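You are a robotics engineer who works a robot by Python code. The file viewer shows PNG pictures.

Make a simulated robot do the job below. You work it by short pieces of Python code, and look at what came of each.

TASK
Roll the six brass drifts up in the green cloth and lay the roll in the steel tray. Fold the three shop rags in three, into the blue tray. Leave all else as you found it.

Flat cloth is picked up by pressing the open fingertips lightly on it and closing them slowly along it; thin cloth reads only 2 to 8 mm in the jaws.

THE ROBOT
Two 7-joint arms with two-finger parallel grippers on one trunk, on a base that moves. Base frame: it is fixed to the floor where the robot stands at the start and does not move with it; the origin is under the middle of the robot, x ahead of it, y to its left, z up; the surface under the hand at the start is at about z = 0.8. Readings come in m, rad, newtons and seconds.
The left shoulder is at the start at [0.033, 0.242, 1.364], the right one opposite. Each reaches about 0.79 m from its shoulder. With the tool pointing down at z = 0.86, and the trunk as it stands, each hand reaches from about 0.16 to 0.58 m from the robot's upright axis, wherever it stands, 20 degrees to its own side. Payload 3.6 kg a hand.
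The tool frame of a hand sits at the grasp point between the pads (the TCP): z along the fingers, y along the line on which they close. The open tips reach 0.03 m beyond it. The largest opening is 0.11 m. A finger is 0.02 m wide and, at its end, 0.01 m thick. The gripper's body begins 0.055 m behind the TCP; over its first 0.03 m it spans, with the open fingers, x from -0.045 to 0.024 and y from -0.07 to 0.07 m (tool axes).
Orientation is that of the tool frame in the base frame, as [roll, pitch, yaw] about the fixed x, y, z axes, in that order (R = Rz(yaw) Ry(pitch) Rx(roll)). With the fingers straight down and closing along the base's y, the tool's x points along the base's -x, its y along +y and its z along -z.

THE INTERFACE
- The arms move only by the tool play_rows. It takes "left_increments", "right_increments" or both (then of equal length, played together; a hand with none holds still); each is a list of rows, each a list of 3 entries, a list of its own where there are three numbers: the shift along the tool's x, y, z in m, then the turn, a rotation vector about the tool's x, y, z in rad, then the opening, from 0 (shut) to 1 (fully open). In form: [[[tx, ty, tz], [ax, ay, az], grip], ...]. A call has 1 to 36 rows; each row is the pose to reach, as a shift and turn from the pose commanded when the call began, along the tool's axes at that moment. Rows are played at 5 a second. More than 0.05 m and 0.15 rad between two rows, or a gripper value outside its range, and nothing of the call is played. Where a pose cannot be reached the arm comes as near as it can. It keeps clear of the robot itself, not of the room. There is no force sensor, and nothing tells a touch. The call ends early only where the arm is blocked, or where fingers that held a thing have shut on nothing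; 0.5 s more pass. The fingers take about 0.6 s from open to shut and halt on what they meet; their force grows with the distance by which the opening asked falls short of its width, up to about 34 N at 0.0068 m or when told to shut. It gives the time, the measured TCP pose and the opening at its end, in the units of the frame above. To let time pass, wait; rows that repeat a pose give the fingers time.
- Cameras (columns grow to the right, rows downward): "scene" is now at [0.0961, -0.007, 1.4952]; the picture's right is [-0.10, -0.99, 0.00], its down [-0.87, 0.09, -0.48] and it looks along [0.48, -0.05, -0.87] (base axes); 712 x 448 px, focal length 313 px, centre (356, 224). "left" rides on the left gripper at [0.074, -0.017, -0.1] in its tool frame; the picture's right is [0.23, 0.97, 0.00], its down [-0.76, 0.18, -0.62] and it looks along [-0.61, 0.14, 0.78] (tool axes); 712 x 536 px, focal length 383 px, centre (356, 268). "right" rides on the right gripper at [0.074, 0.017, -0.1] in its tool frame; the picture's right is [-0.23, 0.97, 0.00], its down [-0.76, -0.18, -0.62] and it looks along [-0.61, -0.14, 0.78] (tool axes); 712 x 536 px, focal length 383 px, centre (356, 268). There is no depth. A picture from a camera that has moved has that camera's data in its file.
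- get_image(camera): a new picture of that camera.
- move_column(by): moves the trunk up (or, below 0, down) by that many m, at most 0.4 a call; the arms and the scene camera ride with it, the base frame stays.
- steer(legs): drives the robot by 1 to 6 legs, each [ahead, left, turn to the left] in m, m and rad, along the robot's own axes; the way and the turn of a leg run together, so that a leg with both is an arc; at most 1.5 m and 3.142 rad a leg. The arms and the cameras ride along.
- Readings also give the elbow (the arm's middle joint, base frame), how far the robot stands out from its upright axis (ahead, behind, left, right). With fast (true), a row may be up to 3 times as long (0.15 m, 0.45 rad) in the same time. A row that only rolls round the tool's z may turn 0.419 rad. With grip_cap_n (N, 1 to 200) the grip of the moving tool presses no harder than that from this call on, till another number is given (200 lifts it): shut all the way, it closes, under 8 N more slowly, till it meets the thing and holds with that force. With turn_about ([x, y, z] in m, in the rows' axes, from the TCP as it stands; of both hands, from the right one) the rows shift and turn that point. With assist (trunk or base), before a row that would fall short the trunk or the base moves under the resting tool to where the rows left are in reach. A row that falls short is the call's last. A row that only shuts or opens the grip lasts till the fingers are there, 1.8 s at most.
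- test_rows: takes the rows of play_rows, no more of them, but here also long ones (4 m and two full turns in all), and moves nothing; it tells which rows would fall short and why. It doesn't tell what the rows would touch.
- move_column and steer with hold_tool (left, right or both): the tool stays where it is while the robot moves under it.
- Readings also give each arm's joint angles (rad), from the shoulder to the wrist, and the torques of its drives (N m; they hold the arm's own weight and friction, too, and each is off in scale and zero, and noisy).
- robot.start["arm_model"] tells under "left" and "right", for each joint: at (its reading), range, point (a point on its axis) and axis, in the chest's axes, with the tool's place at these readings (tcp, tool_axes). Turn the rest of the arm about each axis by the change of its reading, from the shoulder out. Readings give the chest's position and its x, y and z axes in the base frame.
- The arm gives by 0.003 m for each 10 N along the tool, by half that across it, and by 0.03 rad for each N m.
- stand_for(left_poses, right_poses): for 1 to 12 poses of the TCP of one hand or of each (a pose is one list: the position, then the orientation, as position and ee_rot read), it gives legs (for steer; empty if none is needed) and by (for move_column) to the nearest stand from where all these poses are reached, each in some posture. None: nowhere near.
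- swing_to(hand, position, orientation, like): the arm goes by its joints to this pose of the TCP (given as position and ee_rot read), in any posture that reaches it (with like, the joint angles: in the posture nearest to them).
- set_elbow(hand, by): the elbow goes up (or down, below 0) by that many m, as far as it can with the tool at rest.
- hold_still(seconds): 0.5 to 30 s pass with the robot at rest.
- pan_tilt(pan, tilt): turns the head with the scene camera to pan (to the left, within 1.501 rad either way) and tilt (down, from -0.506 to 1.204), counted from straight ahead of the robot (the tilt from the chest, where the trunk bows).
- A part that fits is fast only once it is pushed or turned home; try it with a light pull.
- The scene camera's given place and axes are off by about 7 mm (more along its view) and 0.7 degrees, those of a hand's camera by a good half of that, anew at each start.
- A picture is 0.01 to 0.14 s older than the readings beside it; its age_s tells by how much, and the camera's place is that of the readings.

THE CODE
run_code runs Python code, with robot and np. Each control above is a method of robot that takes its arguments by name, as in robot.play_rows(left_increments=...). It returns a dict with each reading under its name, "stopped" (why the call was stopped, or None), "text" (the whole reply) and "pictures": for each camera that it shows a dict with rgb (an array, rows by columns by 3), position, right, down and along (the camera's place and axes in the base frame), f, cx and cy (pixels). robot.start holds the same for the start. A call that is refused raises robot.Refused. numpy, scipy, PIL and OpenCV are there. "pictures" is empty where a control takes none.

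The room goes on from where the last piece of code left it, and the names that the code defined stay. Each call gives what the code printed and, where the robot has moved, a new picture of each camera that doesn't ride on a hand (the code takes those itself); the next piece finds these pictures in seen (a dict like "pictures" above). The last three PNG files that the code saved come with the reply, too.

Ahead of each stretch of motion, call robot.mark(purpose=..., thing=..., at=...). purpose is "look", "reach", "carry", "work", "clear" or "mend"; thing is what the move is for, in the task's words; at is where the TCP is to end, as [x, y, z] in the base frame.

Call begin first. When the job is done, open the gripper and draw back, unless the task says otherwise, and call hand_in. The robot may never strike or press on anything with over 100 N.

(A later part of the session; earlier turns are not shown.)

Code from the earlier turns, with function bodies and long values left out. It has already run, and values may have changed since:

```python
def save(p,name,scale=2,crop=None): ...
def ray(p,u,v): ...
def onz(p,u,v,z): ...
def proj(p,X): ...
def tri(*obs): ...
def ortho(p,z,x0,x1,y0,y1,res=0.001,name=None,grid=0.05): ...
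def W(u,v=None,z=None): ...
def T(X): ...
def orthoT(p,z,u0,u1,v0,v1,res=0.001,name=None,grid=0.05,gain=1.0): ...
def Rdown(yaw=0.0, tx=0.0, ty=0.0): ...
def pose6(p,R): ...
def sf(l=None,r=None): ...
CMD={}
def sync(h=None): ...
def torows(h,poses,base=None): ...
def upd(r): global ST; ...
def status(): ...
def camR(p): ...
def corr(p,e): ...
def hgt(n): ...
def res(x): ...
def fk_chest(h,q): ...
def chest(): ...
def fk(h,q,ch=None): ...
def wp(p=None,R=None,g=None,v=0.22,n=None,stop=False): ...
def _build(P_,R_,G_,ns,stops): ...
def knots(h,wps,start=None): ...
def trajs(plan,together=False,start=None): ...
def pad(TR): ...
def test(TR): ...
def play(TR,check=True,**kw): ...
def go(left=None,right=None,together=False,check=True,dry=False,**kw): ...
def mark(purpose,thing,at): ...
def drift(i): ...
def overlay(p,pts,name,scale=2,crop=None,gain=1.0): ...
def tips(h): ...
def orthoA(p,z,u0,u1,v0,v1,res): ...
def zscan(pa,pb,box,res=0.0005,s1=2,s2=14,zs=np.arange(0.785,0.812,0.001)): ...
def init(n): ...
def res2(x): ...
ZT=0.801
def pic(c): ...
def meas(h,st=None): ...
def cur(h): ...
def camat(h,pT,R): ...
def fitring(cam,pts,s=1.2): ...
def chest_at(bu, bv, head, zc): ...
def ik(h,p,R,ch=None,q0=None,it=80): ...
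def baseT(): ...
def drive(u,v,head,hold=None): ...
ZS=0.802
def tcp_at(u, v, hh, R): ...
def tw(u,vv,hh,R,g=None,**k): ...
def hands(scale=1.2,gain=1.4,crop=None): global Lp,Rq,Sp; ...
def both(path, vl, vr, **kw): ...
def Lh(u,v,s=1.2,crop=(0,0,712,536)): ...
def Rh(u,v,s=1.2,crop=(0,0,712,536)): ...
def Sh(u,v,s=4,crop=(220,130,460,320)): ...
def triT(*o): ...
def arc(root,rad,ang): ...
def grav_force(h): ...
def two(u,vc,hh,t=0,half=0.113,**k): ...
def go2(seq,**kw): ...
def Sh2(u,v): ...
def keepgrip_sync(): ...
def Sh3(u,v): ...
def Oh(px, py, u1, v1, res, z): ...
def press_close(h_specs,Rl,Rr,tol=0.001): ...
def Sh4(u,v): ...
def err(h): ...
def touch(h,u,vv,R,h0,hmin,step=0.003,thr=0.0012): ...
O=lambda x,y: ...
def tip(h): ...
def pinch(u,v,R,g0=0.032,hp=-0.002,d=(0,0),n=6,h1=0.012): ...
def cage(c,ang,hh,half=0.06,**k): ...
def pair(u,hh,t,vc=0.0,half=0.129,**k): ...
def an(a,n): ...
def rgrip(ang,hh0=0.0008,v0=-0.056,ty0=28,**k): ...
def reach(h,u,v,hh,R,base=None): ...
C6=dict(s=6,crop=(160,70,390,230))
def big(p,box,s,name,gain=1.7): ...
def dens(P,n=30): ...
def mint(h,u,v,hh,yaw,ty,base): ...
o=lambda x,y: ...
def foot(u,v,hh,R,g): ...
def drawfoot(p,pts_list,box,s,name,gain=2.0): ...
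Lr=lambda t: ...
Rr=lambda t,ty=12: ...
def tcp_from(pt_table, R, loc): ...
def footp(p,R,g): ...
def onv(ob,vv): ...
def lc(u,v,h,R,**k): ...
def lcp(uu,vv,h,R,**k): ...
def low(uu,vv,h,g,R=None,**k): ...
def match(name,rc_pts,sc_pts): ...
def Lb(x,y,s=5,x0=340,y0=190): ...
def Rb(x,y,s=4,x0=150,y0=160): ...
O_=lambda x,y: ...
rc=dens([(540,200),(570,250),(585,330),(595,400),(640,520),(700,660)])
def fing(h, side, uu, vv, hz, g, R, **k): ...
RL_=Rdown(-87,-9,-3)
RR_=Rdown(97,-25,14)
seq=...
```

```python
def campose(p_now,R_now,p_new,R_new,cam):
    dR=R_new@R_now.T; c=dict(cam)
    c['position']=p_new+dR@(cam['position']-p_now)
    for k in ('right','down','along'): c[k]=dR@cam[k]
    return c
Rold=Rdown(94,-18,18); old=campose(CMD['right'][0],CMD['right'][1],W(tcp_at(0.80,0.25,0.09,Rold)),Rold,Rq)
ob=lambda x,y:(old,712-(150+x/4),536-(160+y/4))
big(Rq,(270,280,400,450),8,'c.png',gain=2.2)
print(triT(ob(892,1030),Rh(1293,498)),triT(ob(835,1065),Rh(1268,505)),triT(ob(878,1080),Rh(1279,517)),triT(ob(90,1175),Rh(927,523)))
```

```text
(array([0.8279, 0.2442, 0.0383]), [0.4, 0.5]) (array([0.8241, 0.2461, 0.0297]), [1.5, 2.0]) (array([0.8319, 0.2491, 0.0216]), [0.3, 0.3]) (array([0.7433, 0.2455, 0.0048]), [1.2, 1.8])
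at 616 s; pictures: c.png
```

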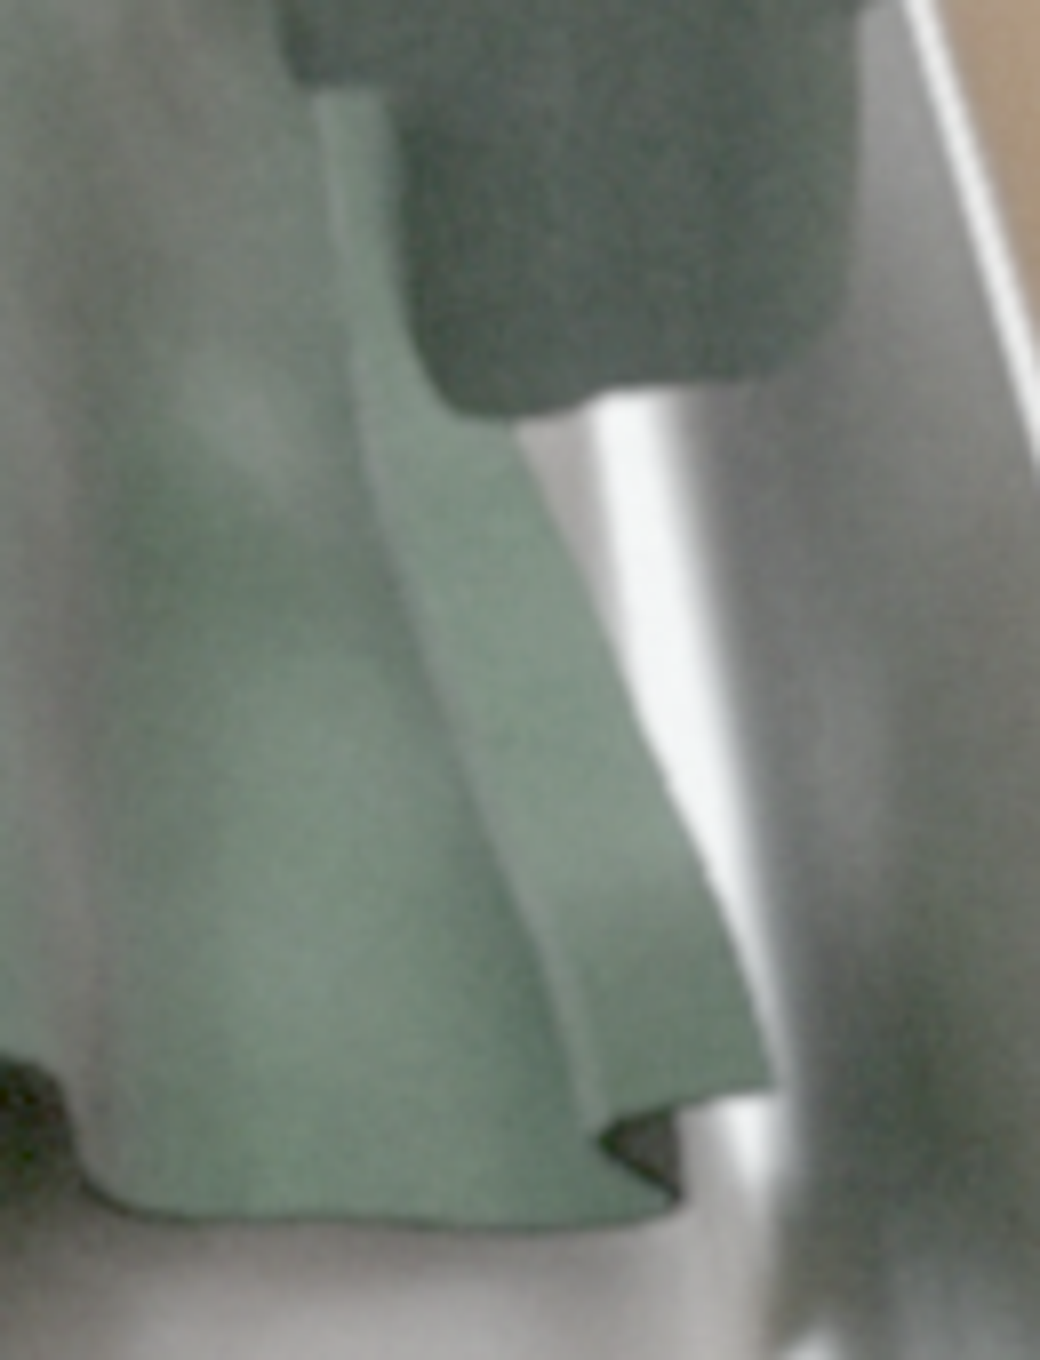

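```python
go2([(fing('l',-1,0.775,0.503,0.08,0.0,Rdown(-88,-6,-3),v=0.08),fing('r',-1,0.805,0.275,0.055,0.02,Rdown(97,-22,14),v=0.08)),
     (fing('l',-1,0.73,0.503,0.10,0.0,Rdown(-90,0,-3),v=0.08,stop=True),fing('r',-1,0.785,0.268,0.06,0.034,Rdown(97,-18,14),v=0.08,stop=True))])
status()
hands()
overlay(Sp,[],'b.png',6,crop=(160,70,390,230),gain=1.8)
big(Rq,(200,170,480,440),5,'c.png',gain=2.2)
```

```text
left T [0.73   0.5044 0.9321] open 0.0016 err [ 0.  -0.2  0.2] ang 0.008 q [0.983, 0.283, -0.433, 1.265, 1.625, -2.55, -0.188]
right T [0.7923 0.263  0.8955] open 0.0339 err [0.4 0.2 0.1] ang 0.004 q [1.311, 0.086, -1.295, 0.88, 1.459, -1.302, -0.607]
base T [0.148 0.275] head -0.4 chest [0.195 0.278 1.214] t 618.1
at 618 s; pictures: scene, h.png, b.png, c.png
```

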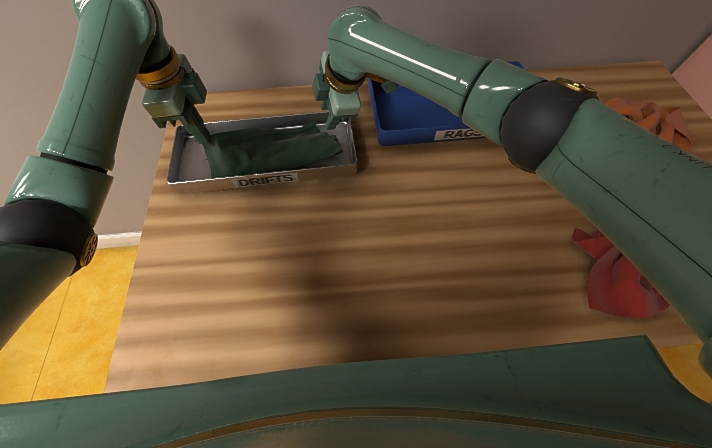

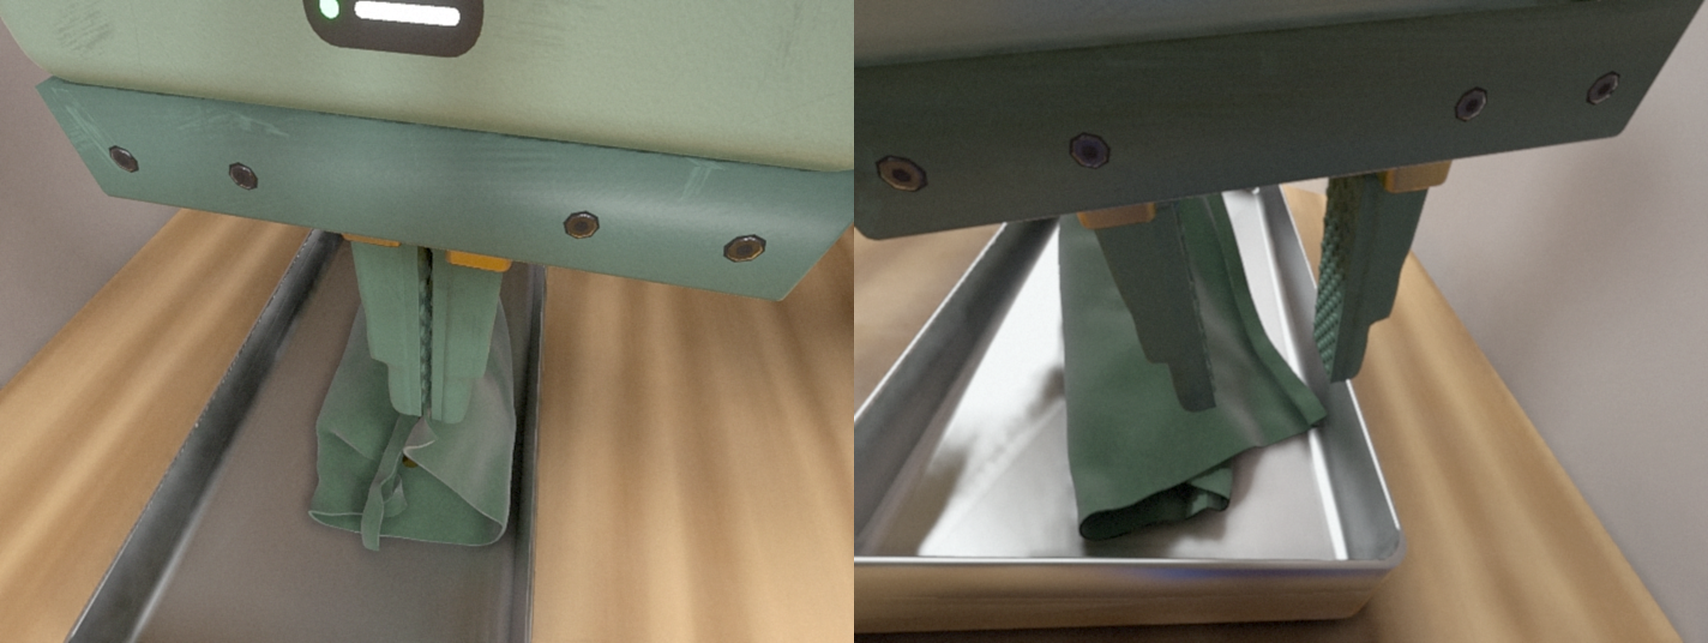

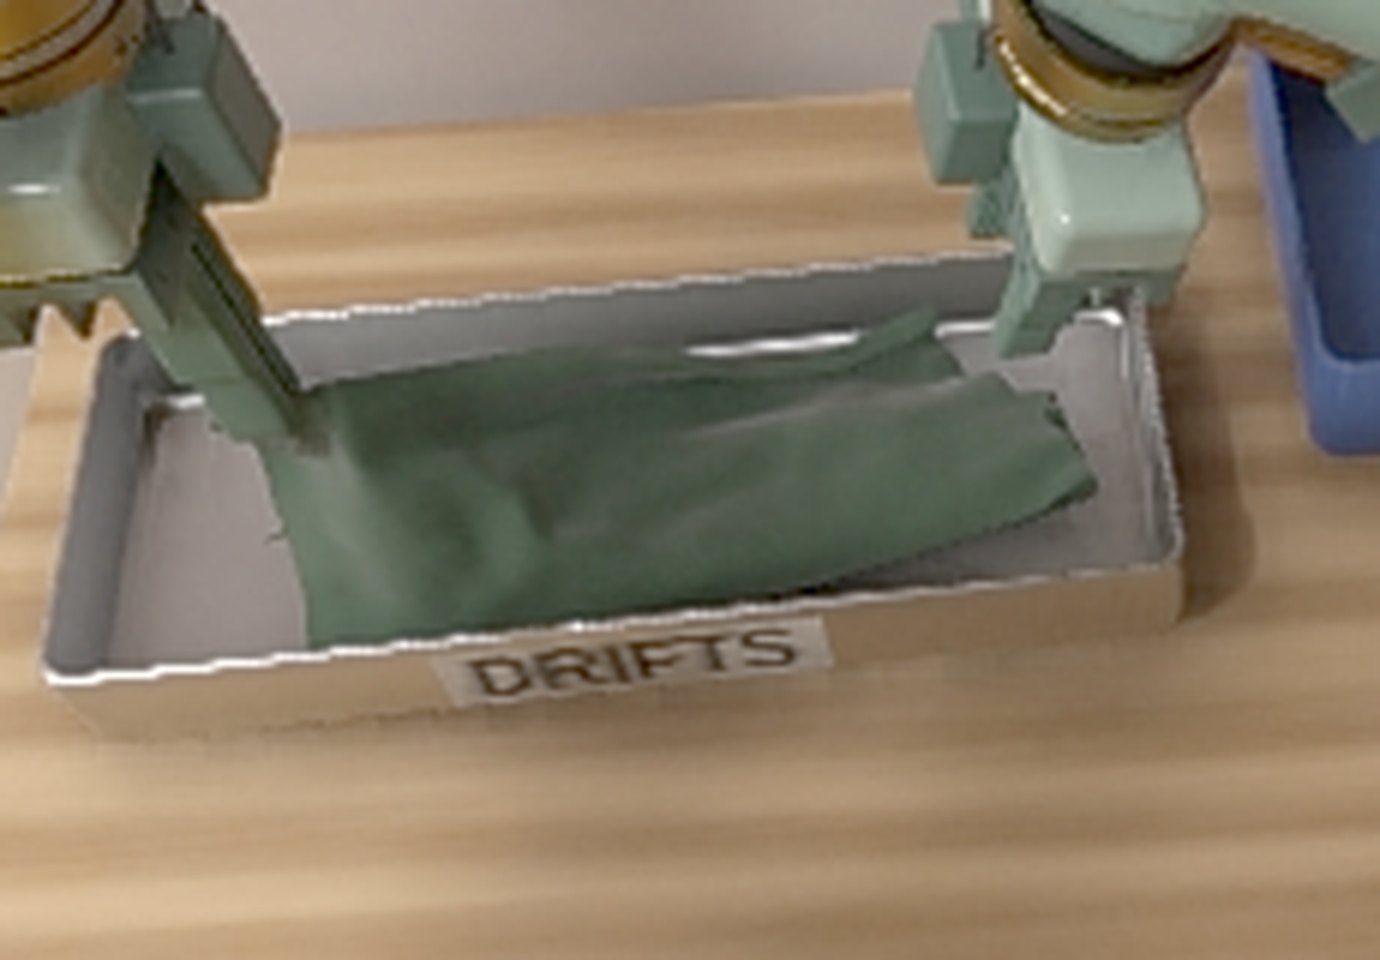

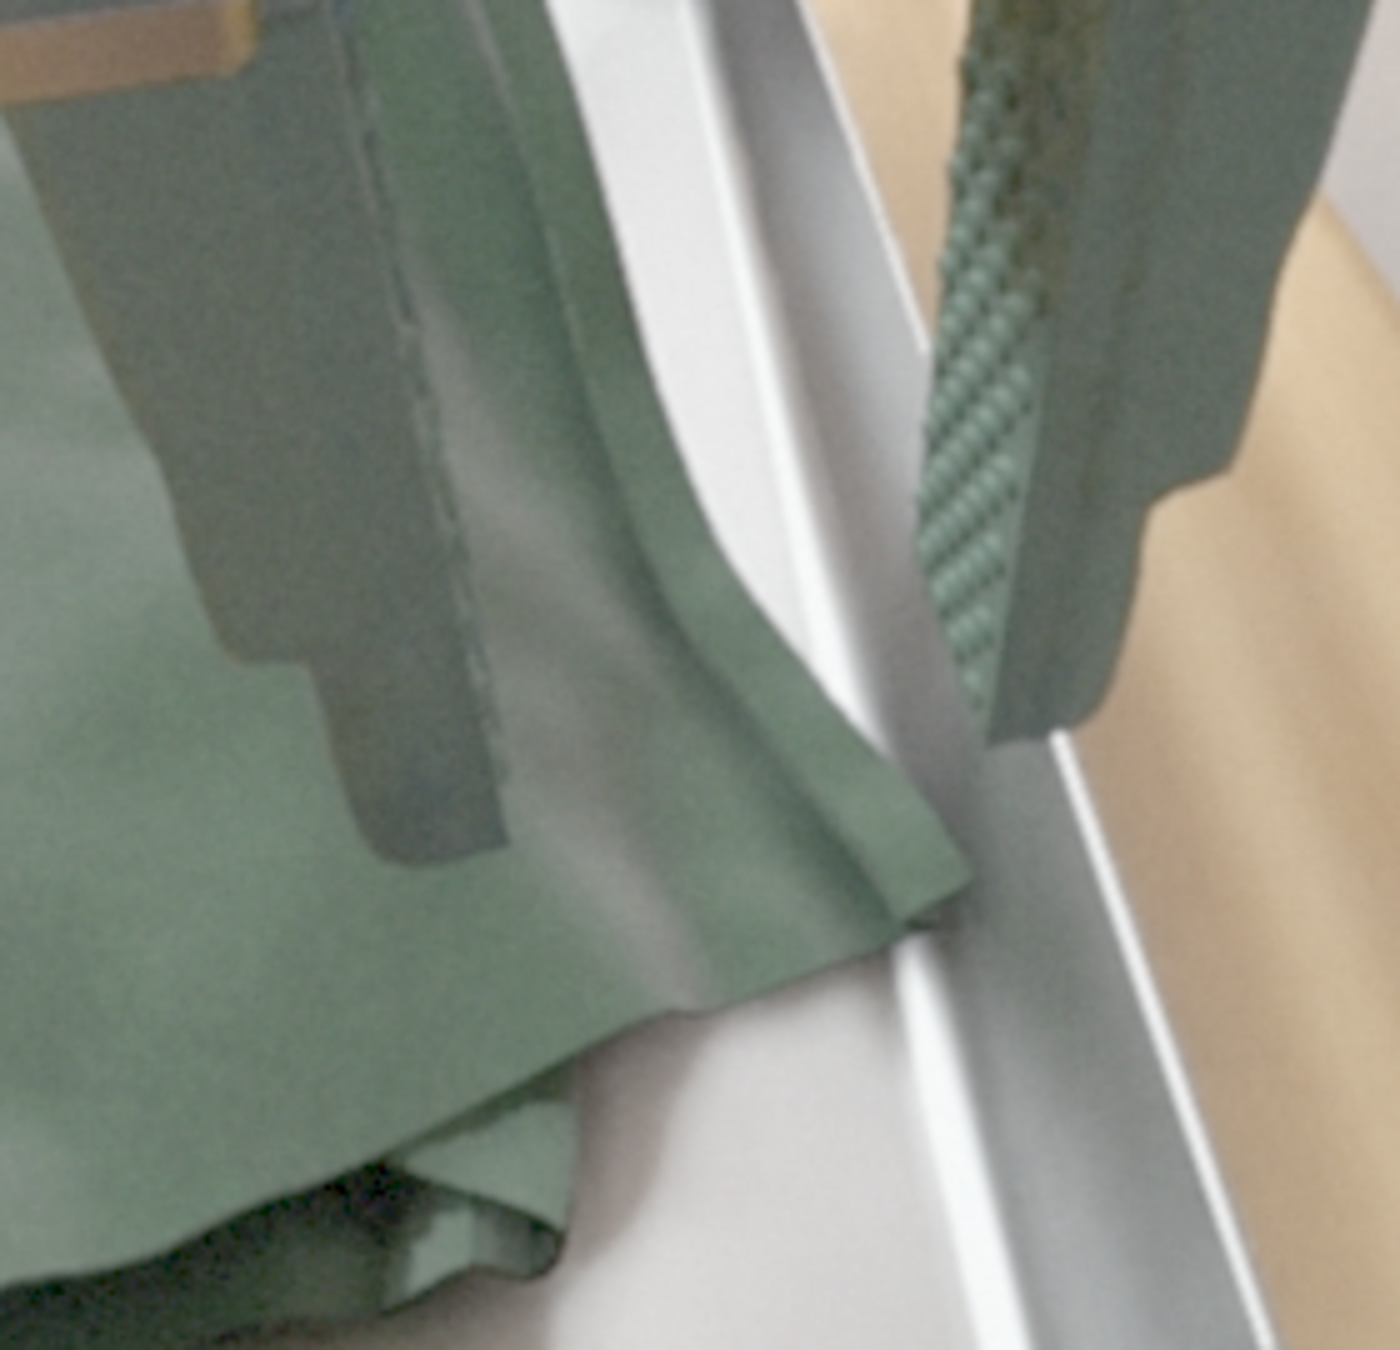

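```python
RP0=Rdown(-90,0,0)
go(left=[fing('l',-1,0.685,0.502,0.10,0.0,RP0,v=0.09),fing('l',-1,0.645,0.498,0.07,0.0,RP0,v=0.09),fing('l',-1,0.622,0.496,0.03,0.0,RP0,v=0.08,stop=True)])
status()
hands()
overlay(Sp,[],'b.png',6,crop=(160,70,390,230),gain=1.8)
big(Rq,(200,170,480,440),5,'c.png',gain=2.2)
```

```text
left T [0.6228 0.4957 0.8622] open 0.0016 err [ 0.8 -0.3  0.2] ang 0.003 q [0.723, 0.545, -0.686, 1.724, 1.665, -2.344, -0.003]
right T [0.7924 0.2627 0.8954] open 0.0339 err [ 0.5 -0.1  0. ] ang 0.004 q [1.312, 0.086, -1.293, 0.88, 1.459, -1.304, -0.607]
base T [0.148 0.275] head -0.4 chest [0.195 0.278 1.214] t 620.6
at 621 s; pictures: scene, h.png, b.png, c.png
```

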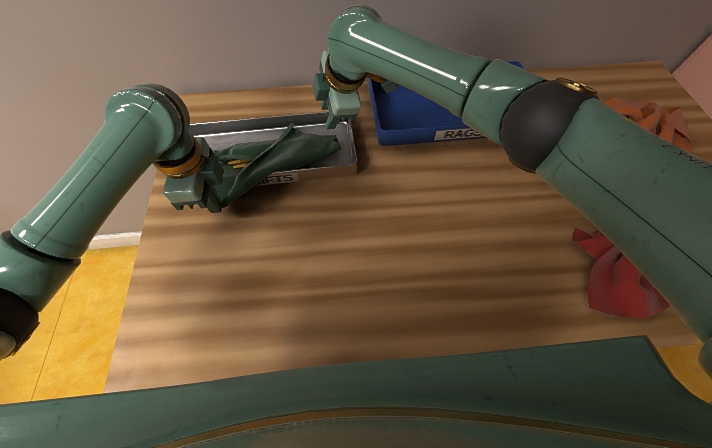

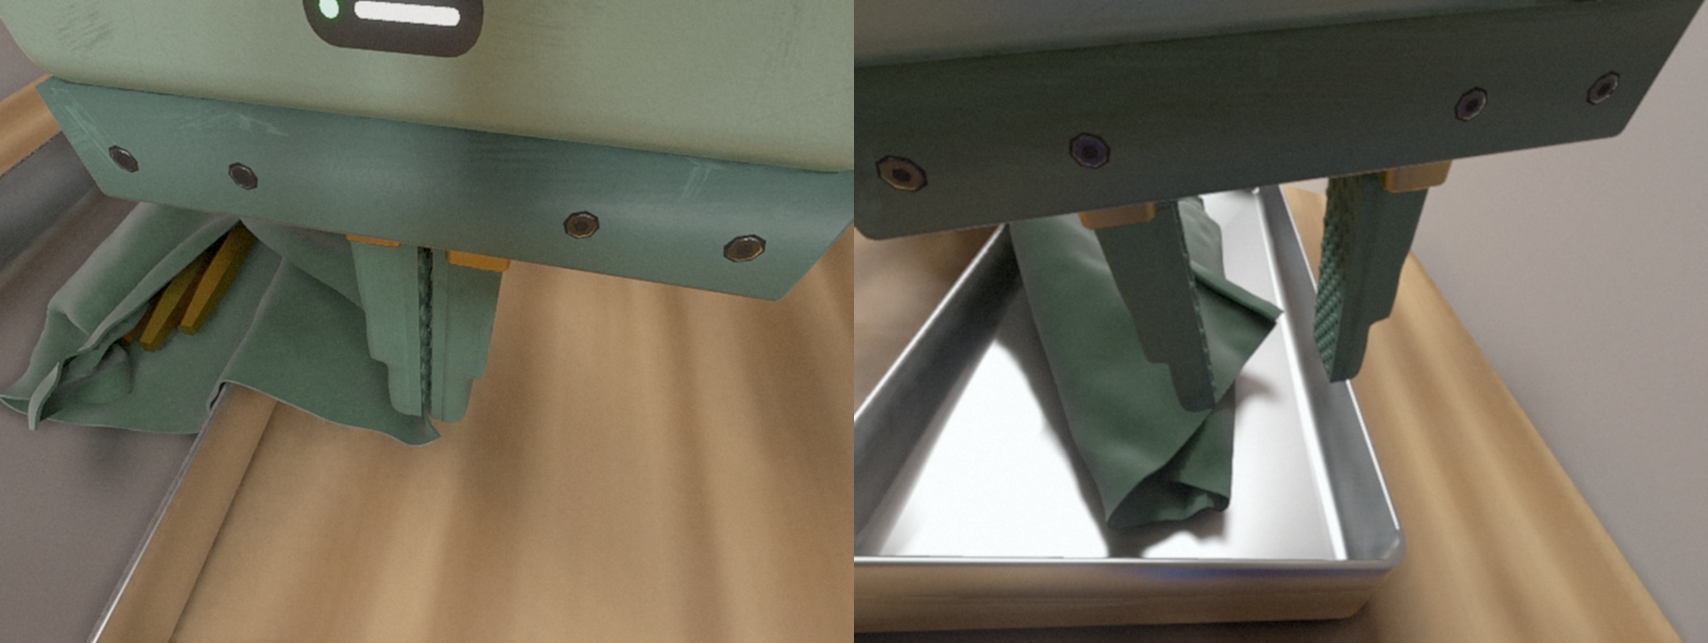

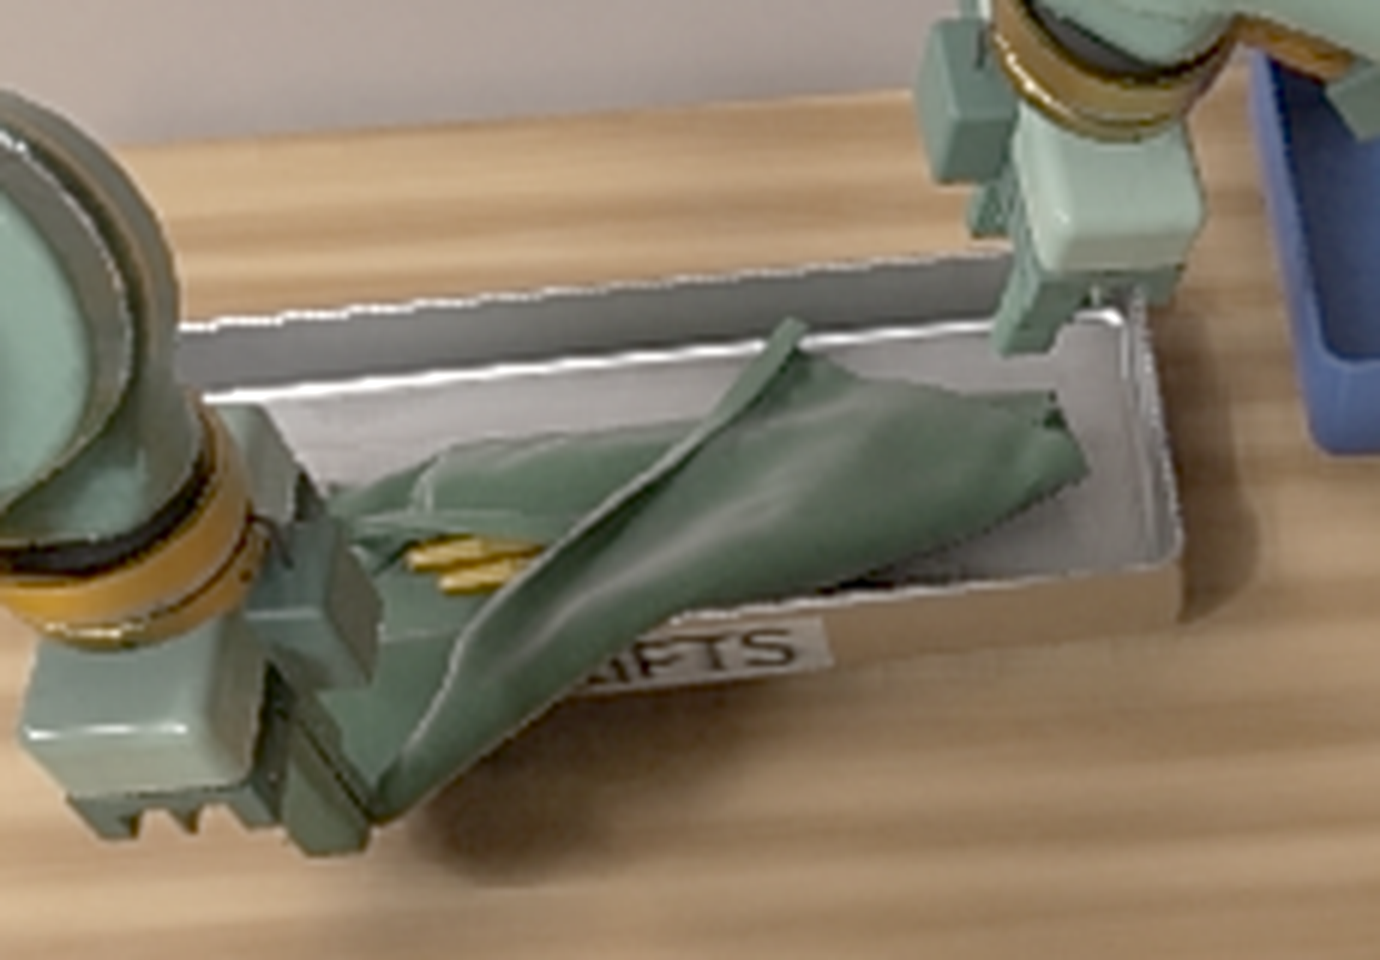

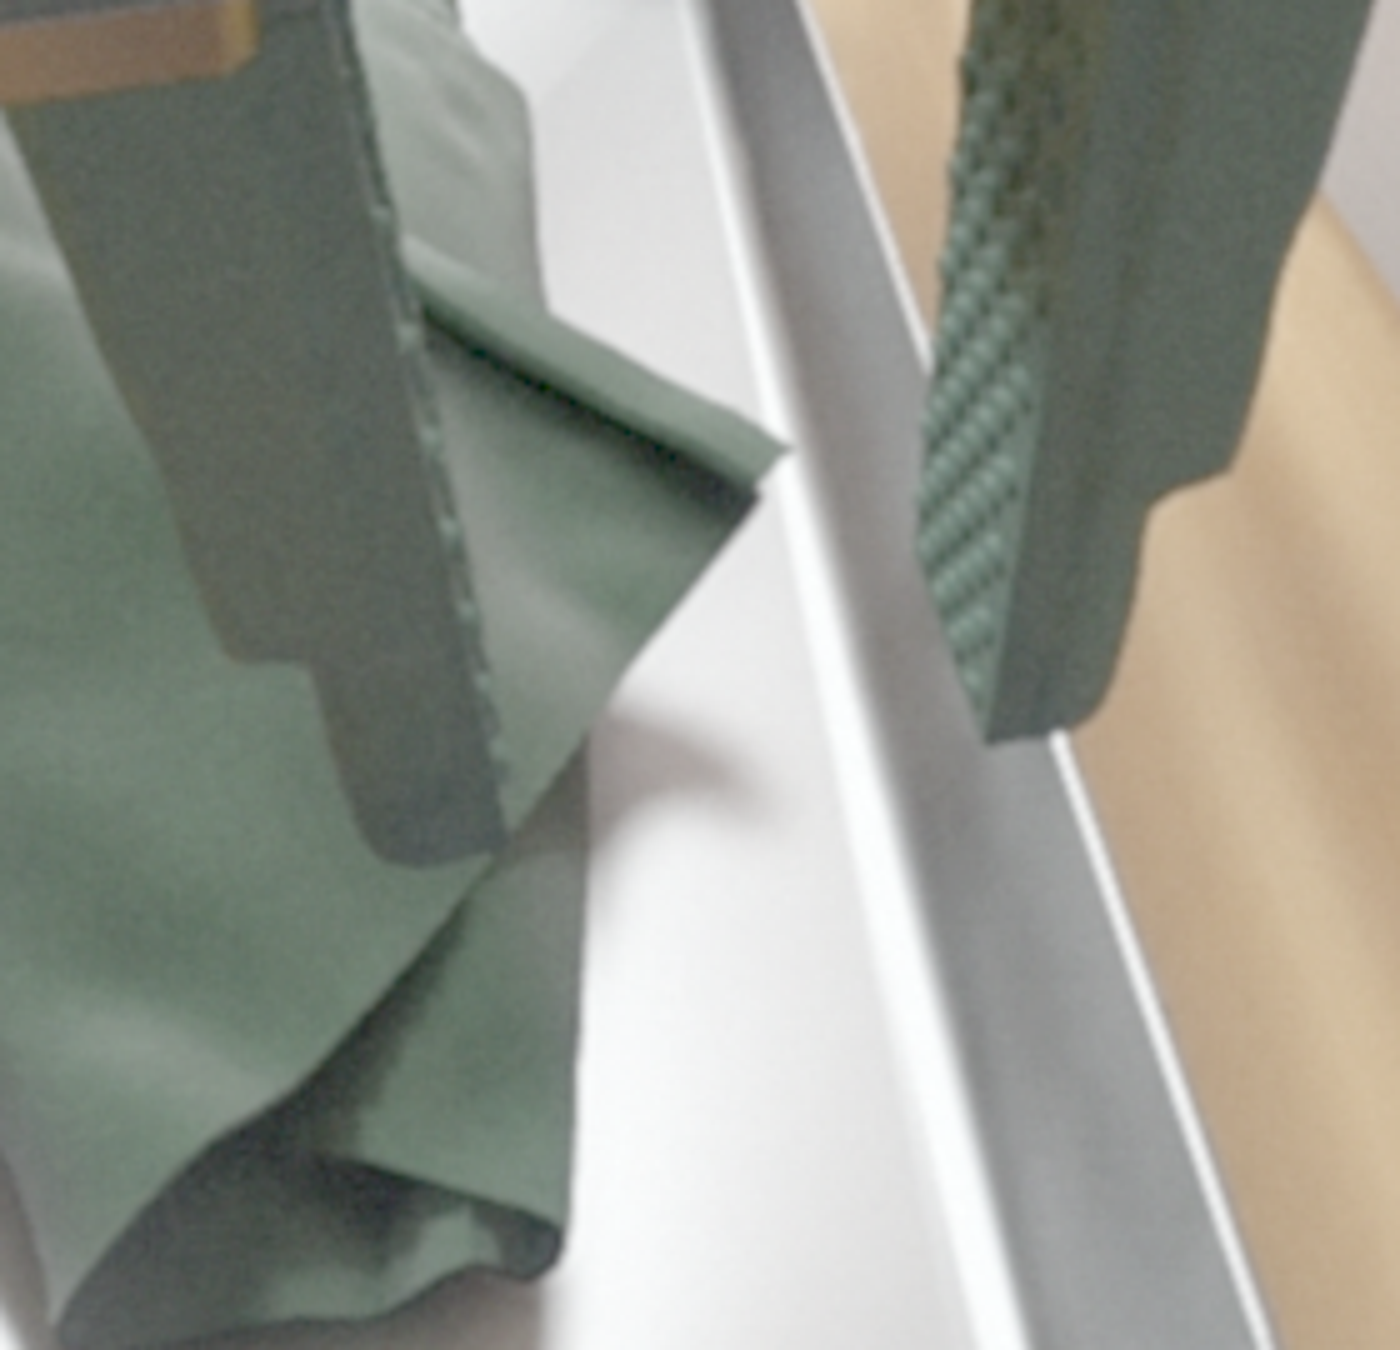

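```python
status()
hands()
overlay(Sp,[],'b.png',6,crop=(160,70,390,230),gain=1.8)
import inspect
```

```text
left T [0.6228 0.4957 0.8622] open 0.0016 err [ 0.8 -0.3  0.2] ang 0.003 q [0.723, 0.545, -0.686, 1.724, 1.665, -2.344, -0.003]
right T [0.7924 0.2627 0.8954] open 0.0339 err [ 0.5 -0.1  0. ] ang 0.004 q [1.312, 0.086, -1.293, 0.88, 1.459, -1.304, -0.607]
base T [0.148 0.275] head -0.4 chest [0.195 0.278 1.214] t 620.6
at 621 s; pictures: h.png, b.png
```

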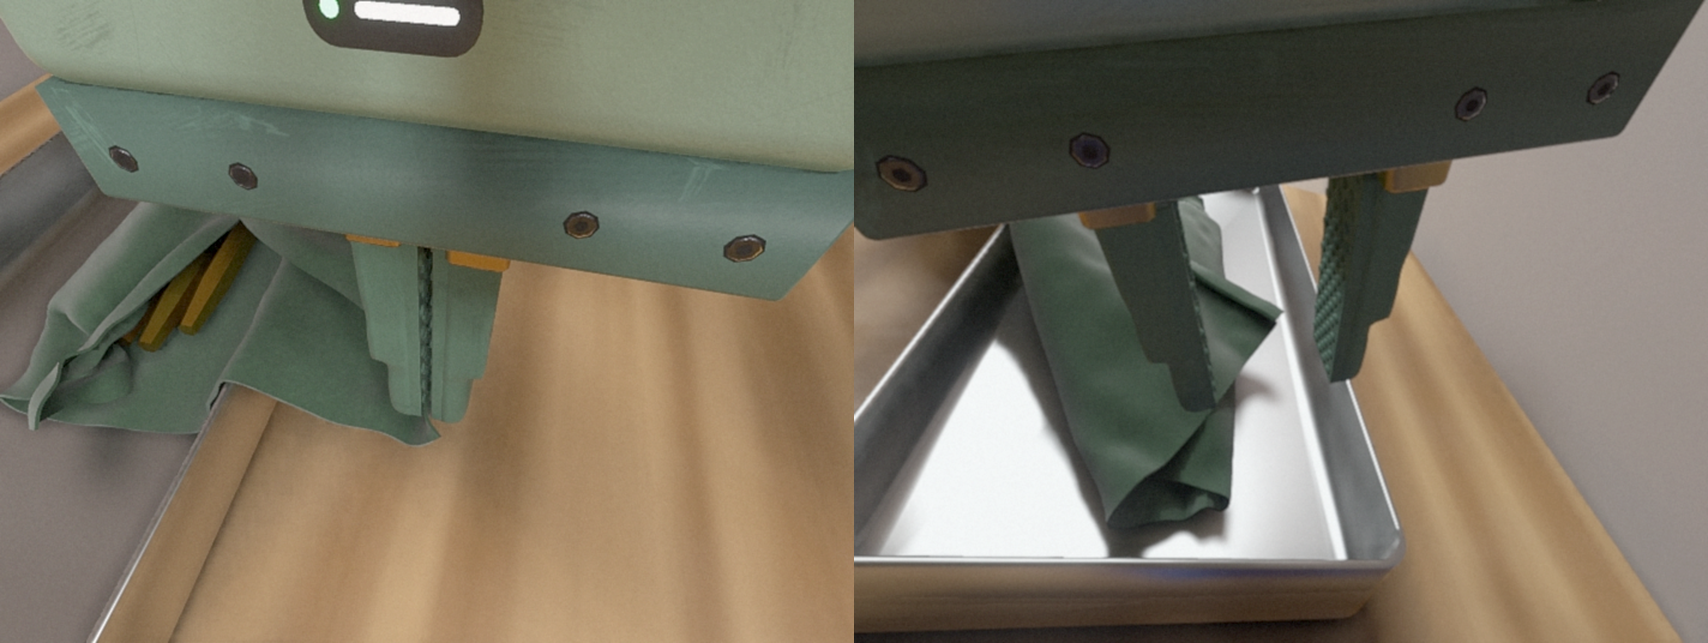

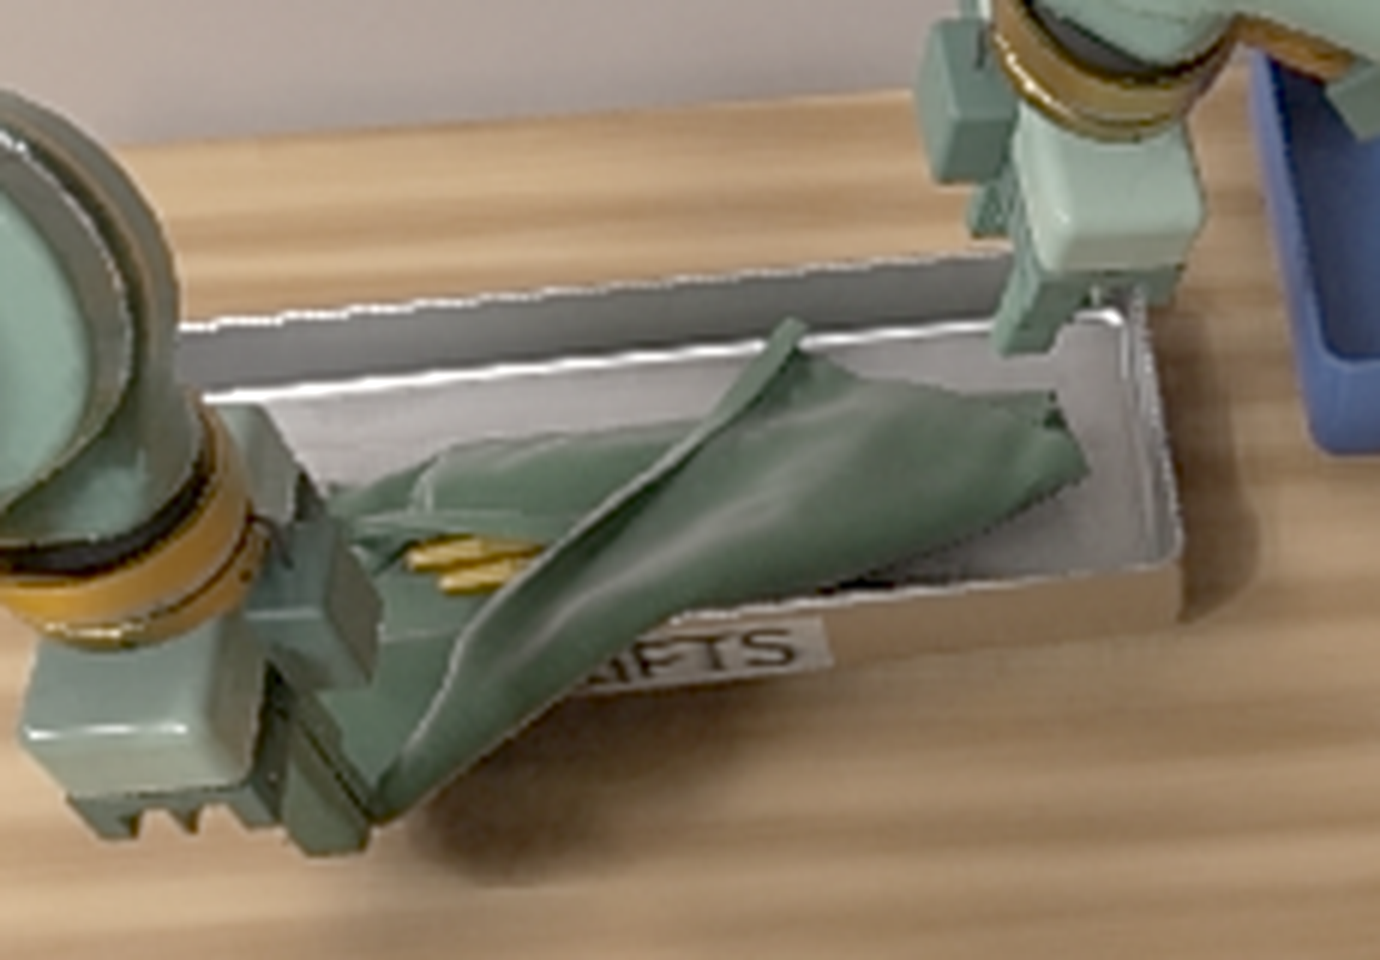

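```python
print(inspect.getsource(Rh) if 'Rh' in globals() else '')
print(triT(Sh(795,322,**C6),Rh(1281,314)))
print(triT(Sh(715,410,**C6),Rh(1196,262)))
big(Rq,(200,130,440,460),4,'c.png',gain=2.0)
for yaw in (135,120,105,90):
  for tx,ty in ((-20,18),(-25,20),(-28,24),(-32,24)):
    q,e,_=reach('right',0.812,0.348,0.012,Rdown(yaw,tx,ty))
    print(yaw,tx,ty,np.round(e,4),np.round(q,2))
```

```text
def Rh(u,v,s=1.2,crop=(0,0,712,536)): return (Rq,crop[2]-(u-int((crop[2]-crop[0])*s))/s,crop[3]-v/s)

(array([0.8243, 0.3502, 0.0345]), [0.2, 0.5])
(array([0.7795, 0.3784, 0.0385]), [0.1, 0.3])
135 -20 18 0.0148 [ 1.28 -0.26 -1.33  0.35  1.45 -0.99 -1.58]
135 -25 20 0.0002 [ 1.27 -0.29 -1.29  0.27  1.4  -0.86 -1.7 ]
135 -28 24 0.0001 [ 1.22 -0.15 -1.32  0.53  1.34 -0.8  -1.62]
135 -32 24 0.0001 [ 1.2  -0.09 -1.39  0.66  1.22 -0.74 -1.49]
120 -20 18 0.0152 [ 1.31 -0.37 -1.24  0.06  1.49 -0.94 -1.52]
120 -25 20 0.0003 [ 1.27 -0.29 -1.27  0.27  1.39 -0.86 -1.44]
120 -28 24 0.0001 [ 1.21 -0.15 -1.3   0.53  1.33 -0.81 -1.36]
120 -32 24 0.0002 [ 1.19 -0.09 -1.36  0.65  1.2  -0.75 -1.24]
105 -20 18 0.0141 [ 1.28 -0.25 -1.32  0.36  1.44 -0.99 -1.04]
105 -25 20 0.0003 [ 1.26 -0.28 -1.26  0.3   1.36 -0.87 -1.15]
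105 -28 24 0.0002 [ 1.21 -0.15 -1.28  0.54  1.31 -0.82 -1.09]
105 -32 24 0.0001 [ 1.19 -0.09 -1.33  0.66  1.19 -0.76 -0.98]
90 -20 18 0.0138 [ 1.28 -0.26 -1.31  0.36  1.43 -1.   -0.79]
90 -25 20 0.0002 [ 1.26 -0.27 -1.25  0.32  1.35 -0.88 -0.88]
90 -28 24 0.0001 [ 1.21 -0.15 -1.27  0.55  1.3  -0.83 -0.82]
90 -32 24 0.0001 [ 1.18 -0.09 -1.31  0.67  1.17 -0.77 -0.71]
at 621 s; pictures: c.png
```

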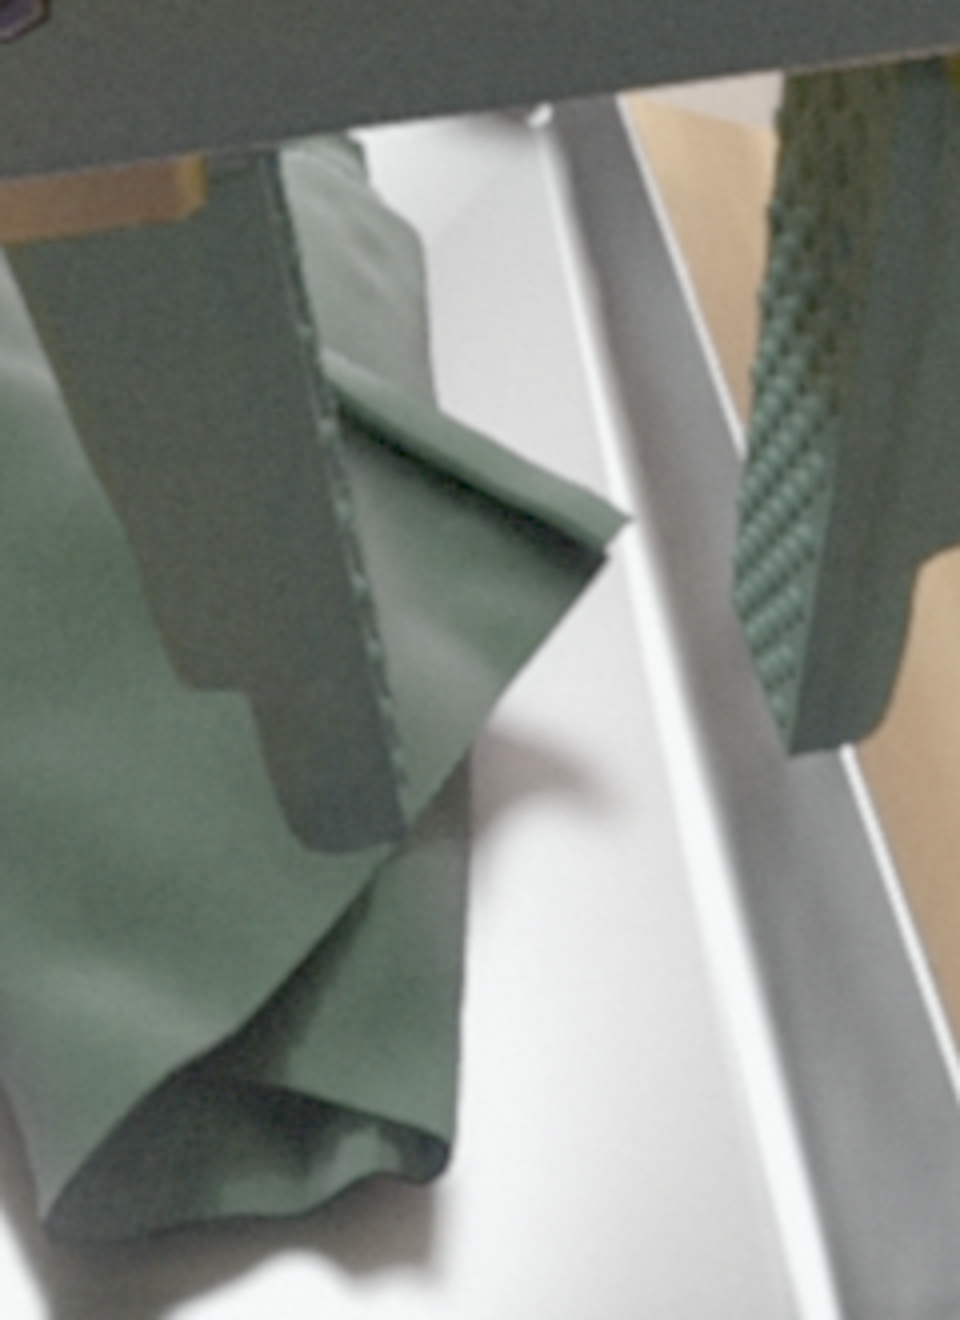

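```python
def fingv(side,uu,vv,hz,g,R,**k):
    # waypoint by inner tip centre of the left(+1)/right(-1) finger
    s=side*(1 if T(R[:,1])[1]>0 else -1)
    return wp(tcp_from((uu,vv,hz),R,(0,s*g/2,0.03)),R,g,**k)
Rg=Rdown(8,-25,22)
w=fingv(+1,0.815,0.364,0.028,0.05,Rg)
p_=T(w['p']); print(p_.round(4))
for X in footp(p_,Rg,0.05): x=T(X); print((x-[0,0,ZS]).round(4))
b=baseT()
for g_ in (0.05,0.0):
    w=fingv(+1,0.815,0.364,0.028,g_,Rg)
    q,e,_=ik('right',w['p'],Rg,chest_at(b[0],b[1],b[2],1.213)); print(np.round(q,2),e)
pre=fingv(+1,0.803,0.354,0.062,0.05,Rg,v=0.15,stop=True)
TR=go(right=[pre,fingv(+1,0.815,0.364,0.028,0.05,Rg),fingv(+1,0.815,0.364,0.028,0.0,Rg)],dry=True)
```

```text
[0.8103 0.3298 0.8483]
[0.8238 0.3653 0.0327]
[0.8062 0.3627 0.0233]
[0.8034 0.3719 0.0261]
[0.8209 0.3745 0.0354]
[0.8379 0.3194 0.0188]
[0.8204 0.3168 0.0095]
[0.8232 0.3076 0.0067]
[0.8407 0.3102 0.016 ]
[ 1.28 -0.3  -1.16  0.19  1.41 -0.86  0.38] 0.0019347094053191914
[ 1.29 -0.34 -1.17  0.19  1.38 -0.86  0.44] 0.0025178982179758728
(True, 'every row is in reach', 13)
at 621 s; pictures: scene
```

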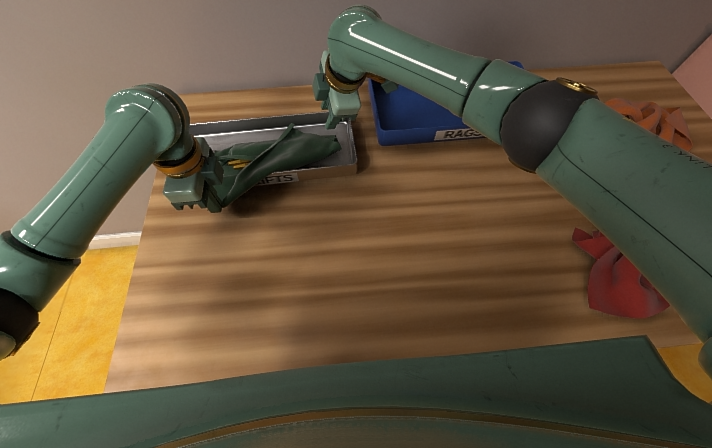

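```python
Rg=Rdown(-6,-26,22)
w=fingv(+1,0.813,0.364,0.028,0.05,Rg)
p_=T(w['p']); print(p_.round(4))
for X in footp(p_,Rg,0.05): x=T(X); print((x-[0,0,ZS]).round(4))
for g_ in (0.05,0.0):
    w=fingv(+1,0.813,0.364,0.028,g_,Rg)
    q,e,_=ik('right',w['p'],Rg,chest_at(b[0],b[1],b[2],1.213)); print(np.round(q,2),e)
pre=fingv(+1,0.805,0.355,0.068,0.05,Rg,v=0.15,stop=True)
mark('mend','green cloth',T(pre['p']))
go(right=[pre])
status(); hands()
drawfoot(Rq,[(footp(p_,Rg,0.05),(255,0,255))],(150,100,560,460),3,'c.png')
overlay(Sp,footp(p_,Rg,0.05),'b.png',6,crop=(160,70,390,230),gain=1.8)
```

```text
[0.8025 0.3297 0.8455]
[0.8221 0.363  0.032 ]
[0.8039 0.365  0.024 ]
[0.8032 0.3742 0.0278]
[0.8214 0.3723 0.0358]
[0.8256 0.3169 0.013 ]
[0.8074 0.3189 0.005 ]
[0.8081 0.3096 0.0012]
[0.8263 0.3077 0.0092]
[ 1.23 -0.18 -1.21  0.47  1.3  -0.9   0.83] 5.427069703879052e-05
[ 1.26 -0.28 -1.2   0.33  1.32 -0.88  0.79] 0.00024612846454553656
left T [0.6222 0.4959 0.8619] open 0.0016 err [ 0.2 -0.1 -0.1] ang 0.005 q [0.721, 0.545, -0.686, 1.724, 1.663, -2.342, -0.007]
right T [0.7953 0.3206 0.8859] open 0.0488 err [ 0.8 -0.1  0.4] ang 0.005 q [1.22, -0.003, -1.199, 0.843, 1.258, -1.079, 1.079]
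base T [0.148 0.275] head -0.4 chest [0.195 0.278 1.214] t 623.8
at 624 s; pictures: scene, h.png, c.png, b.png
```

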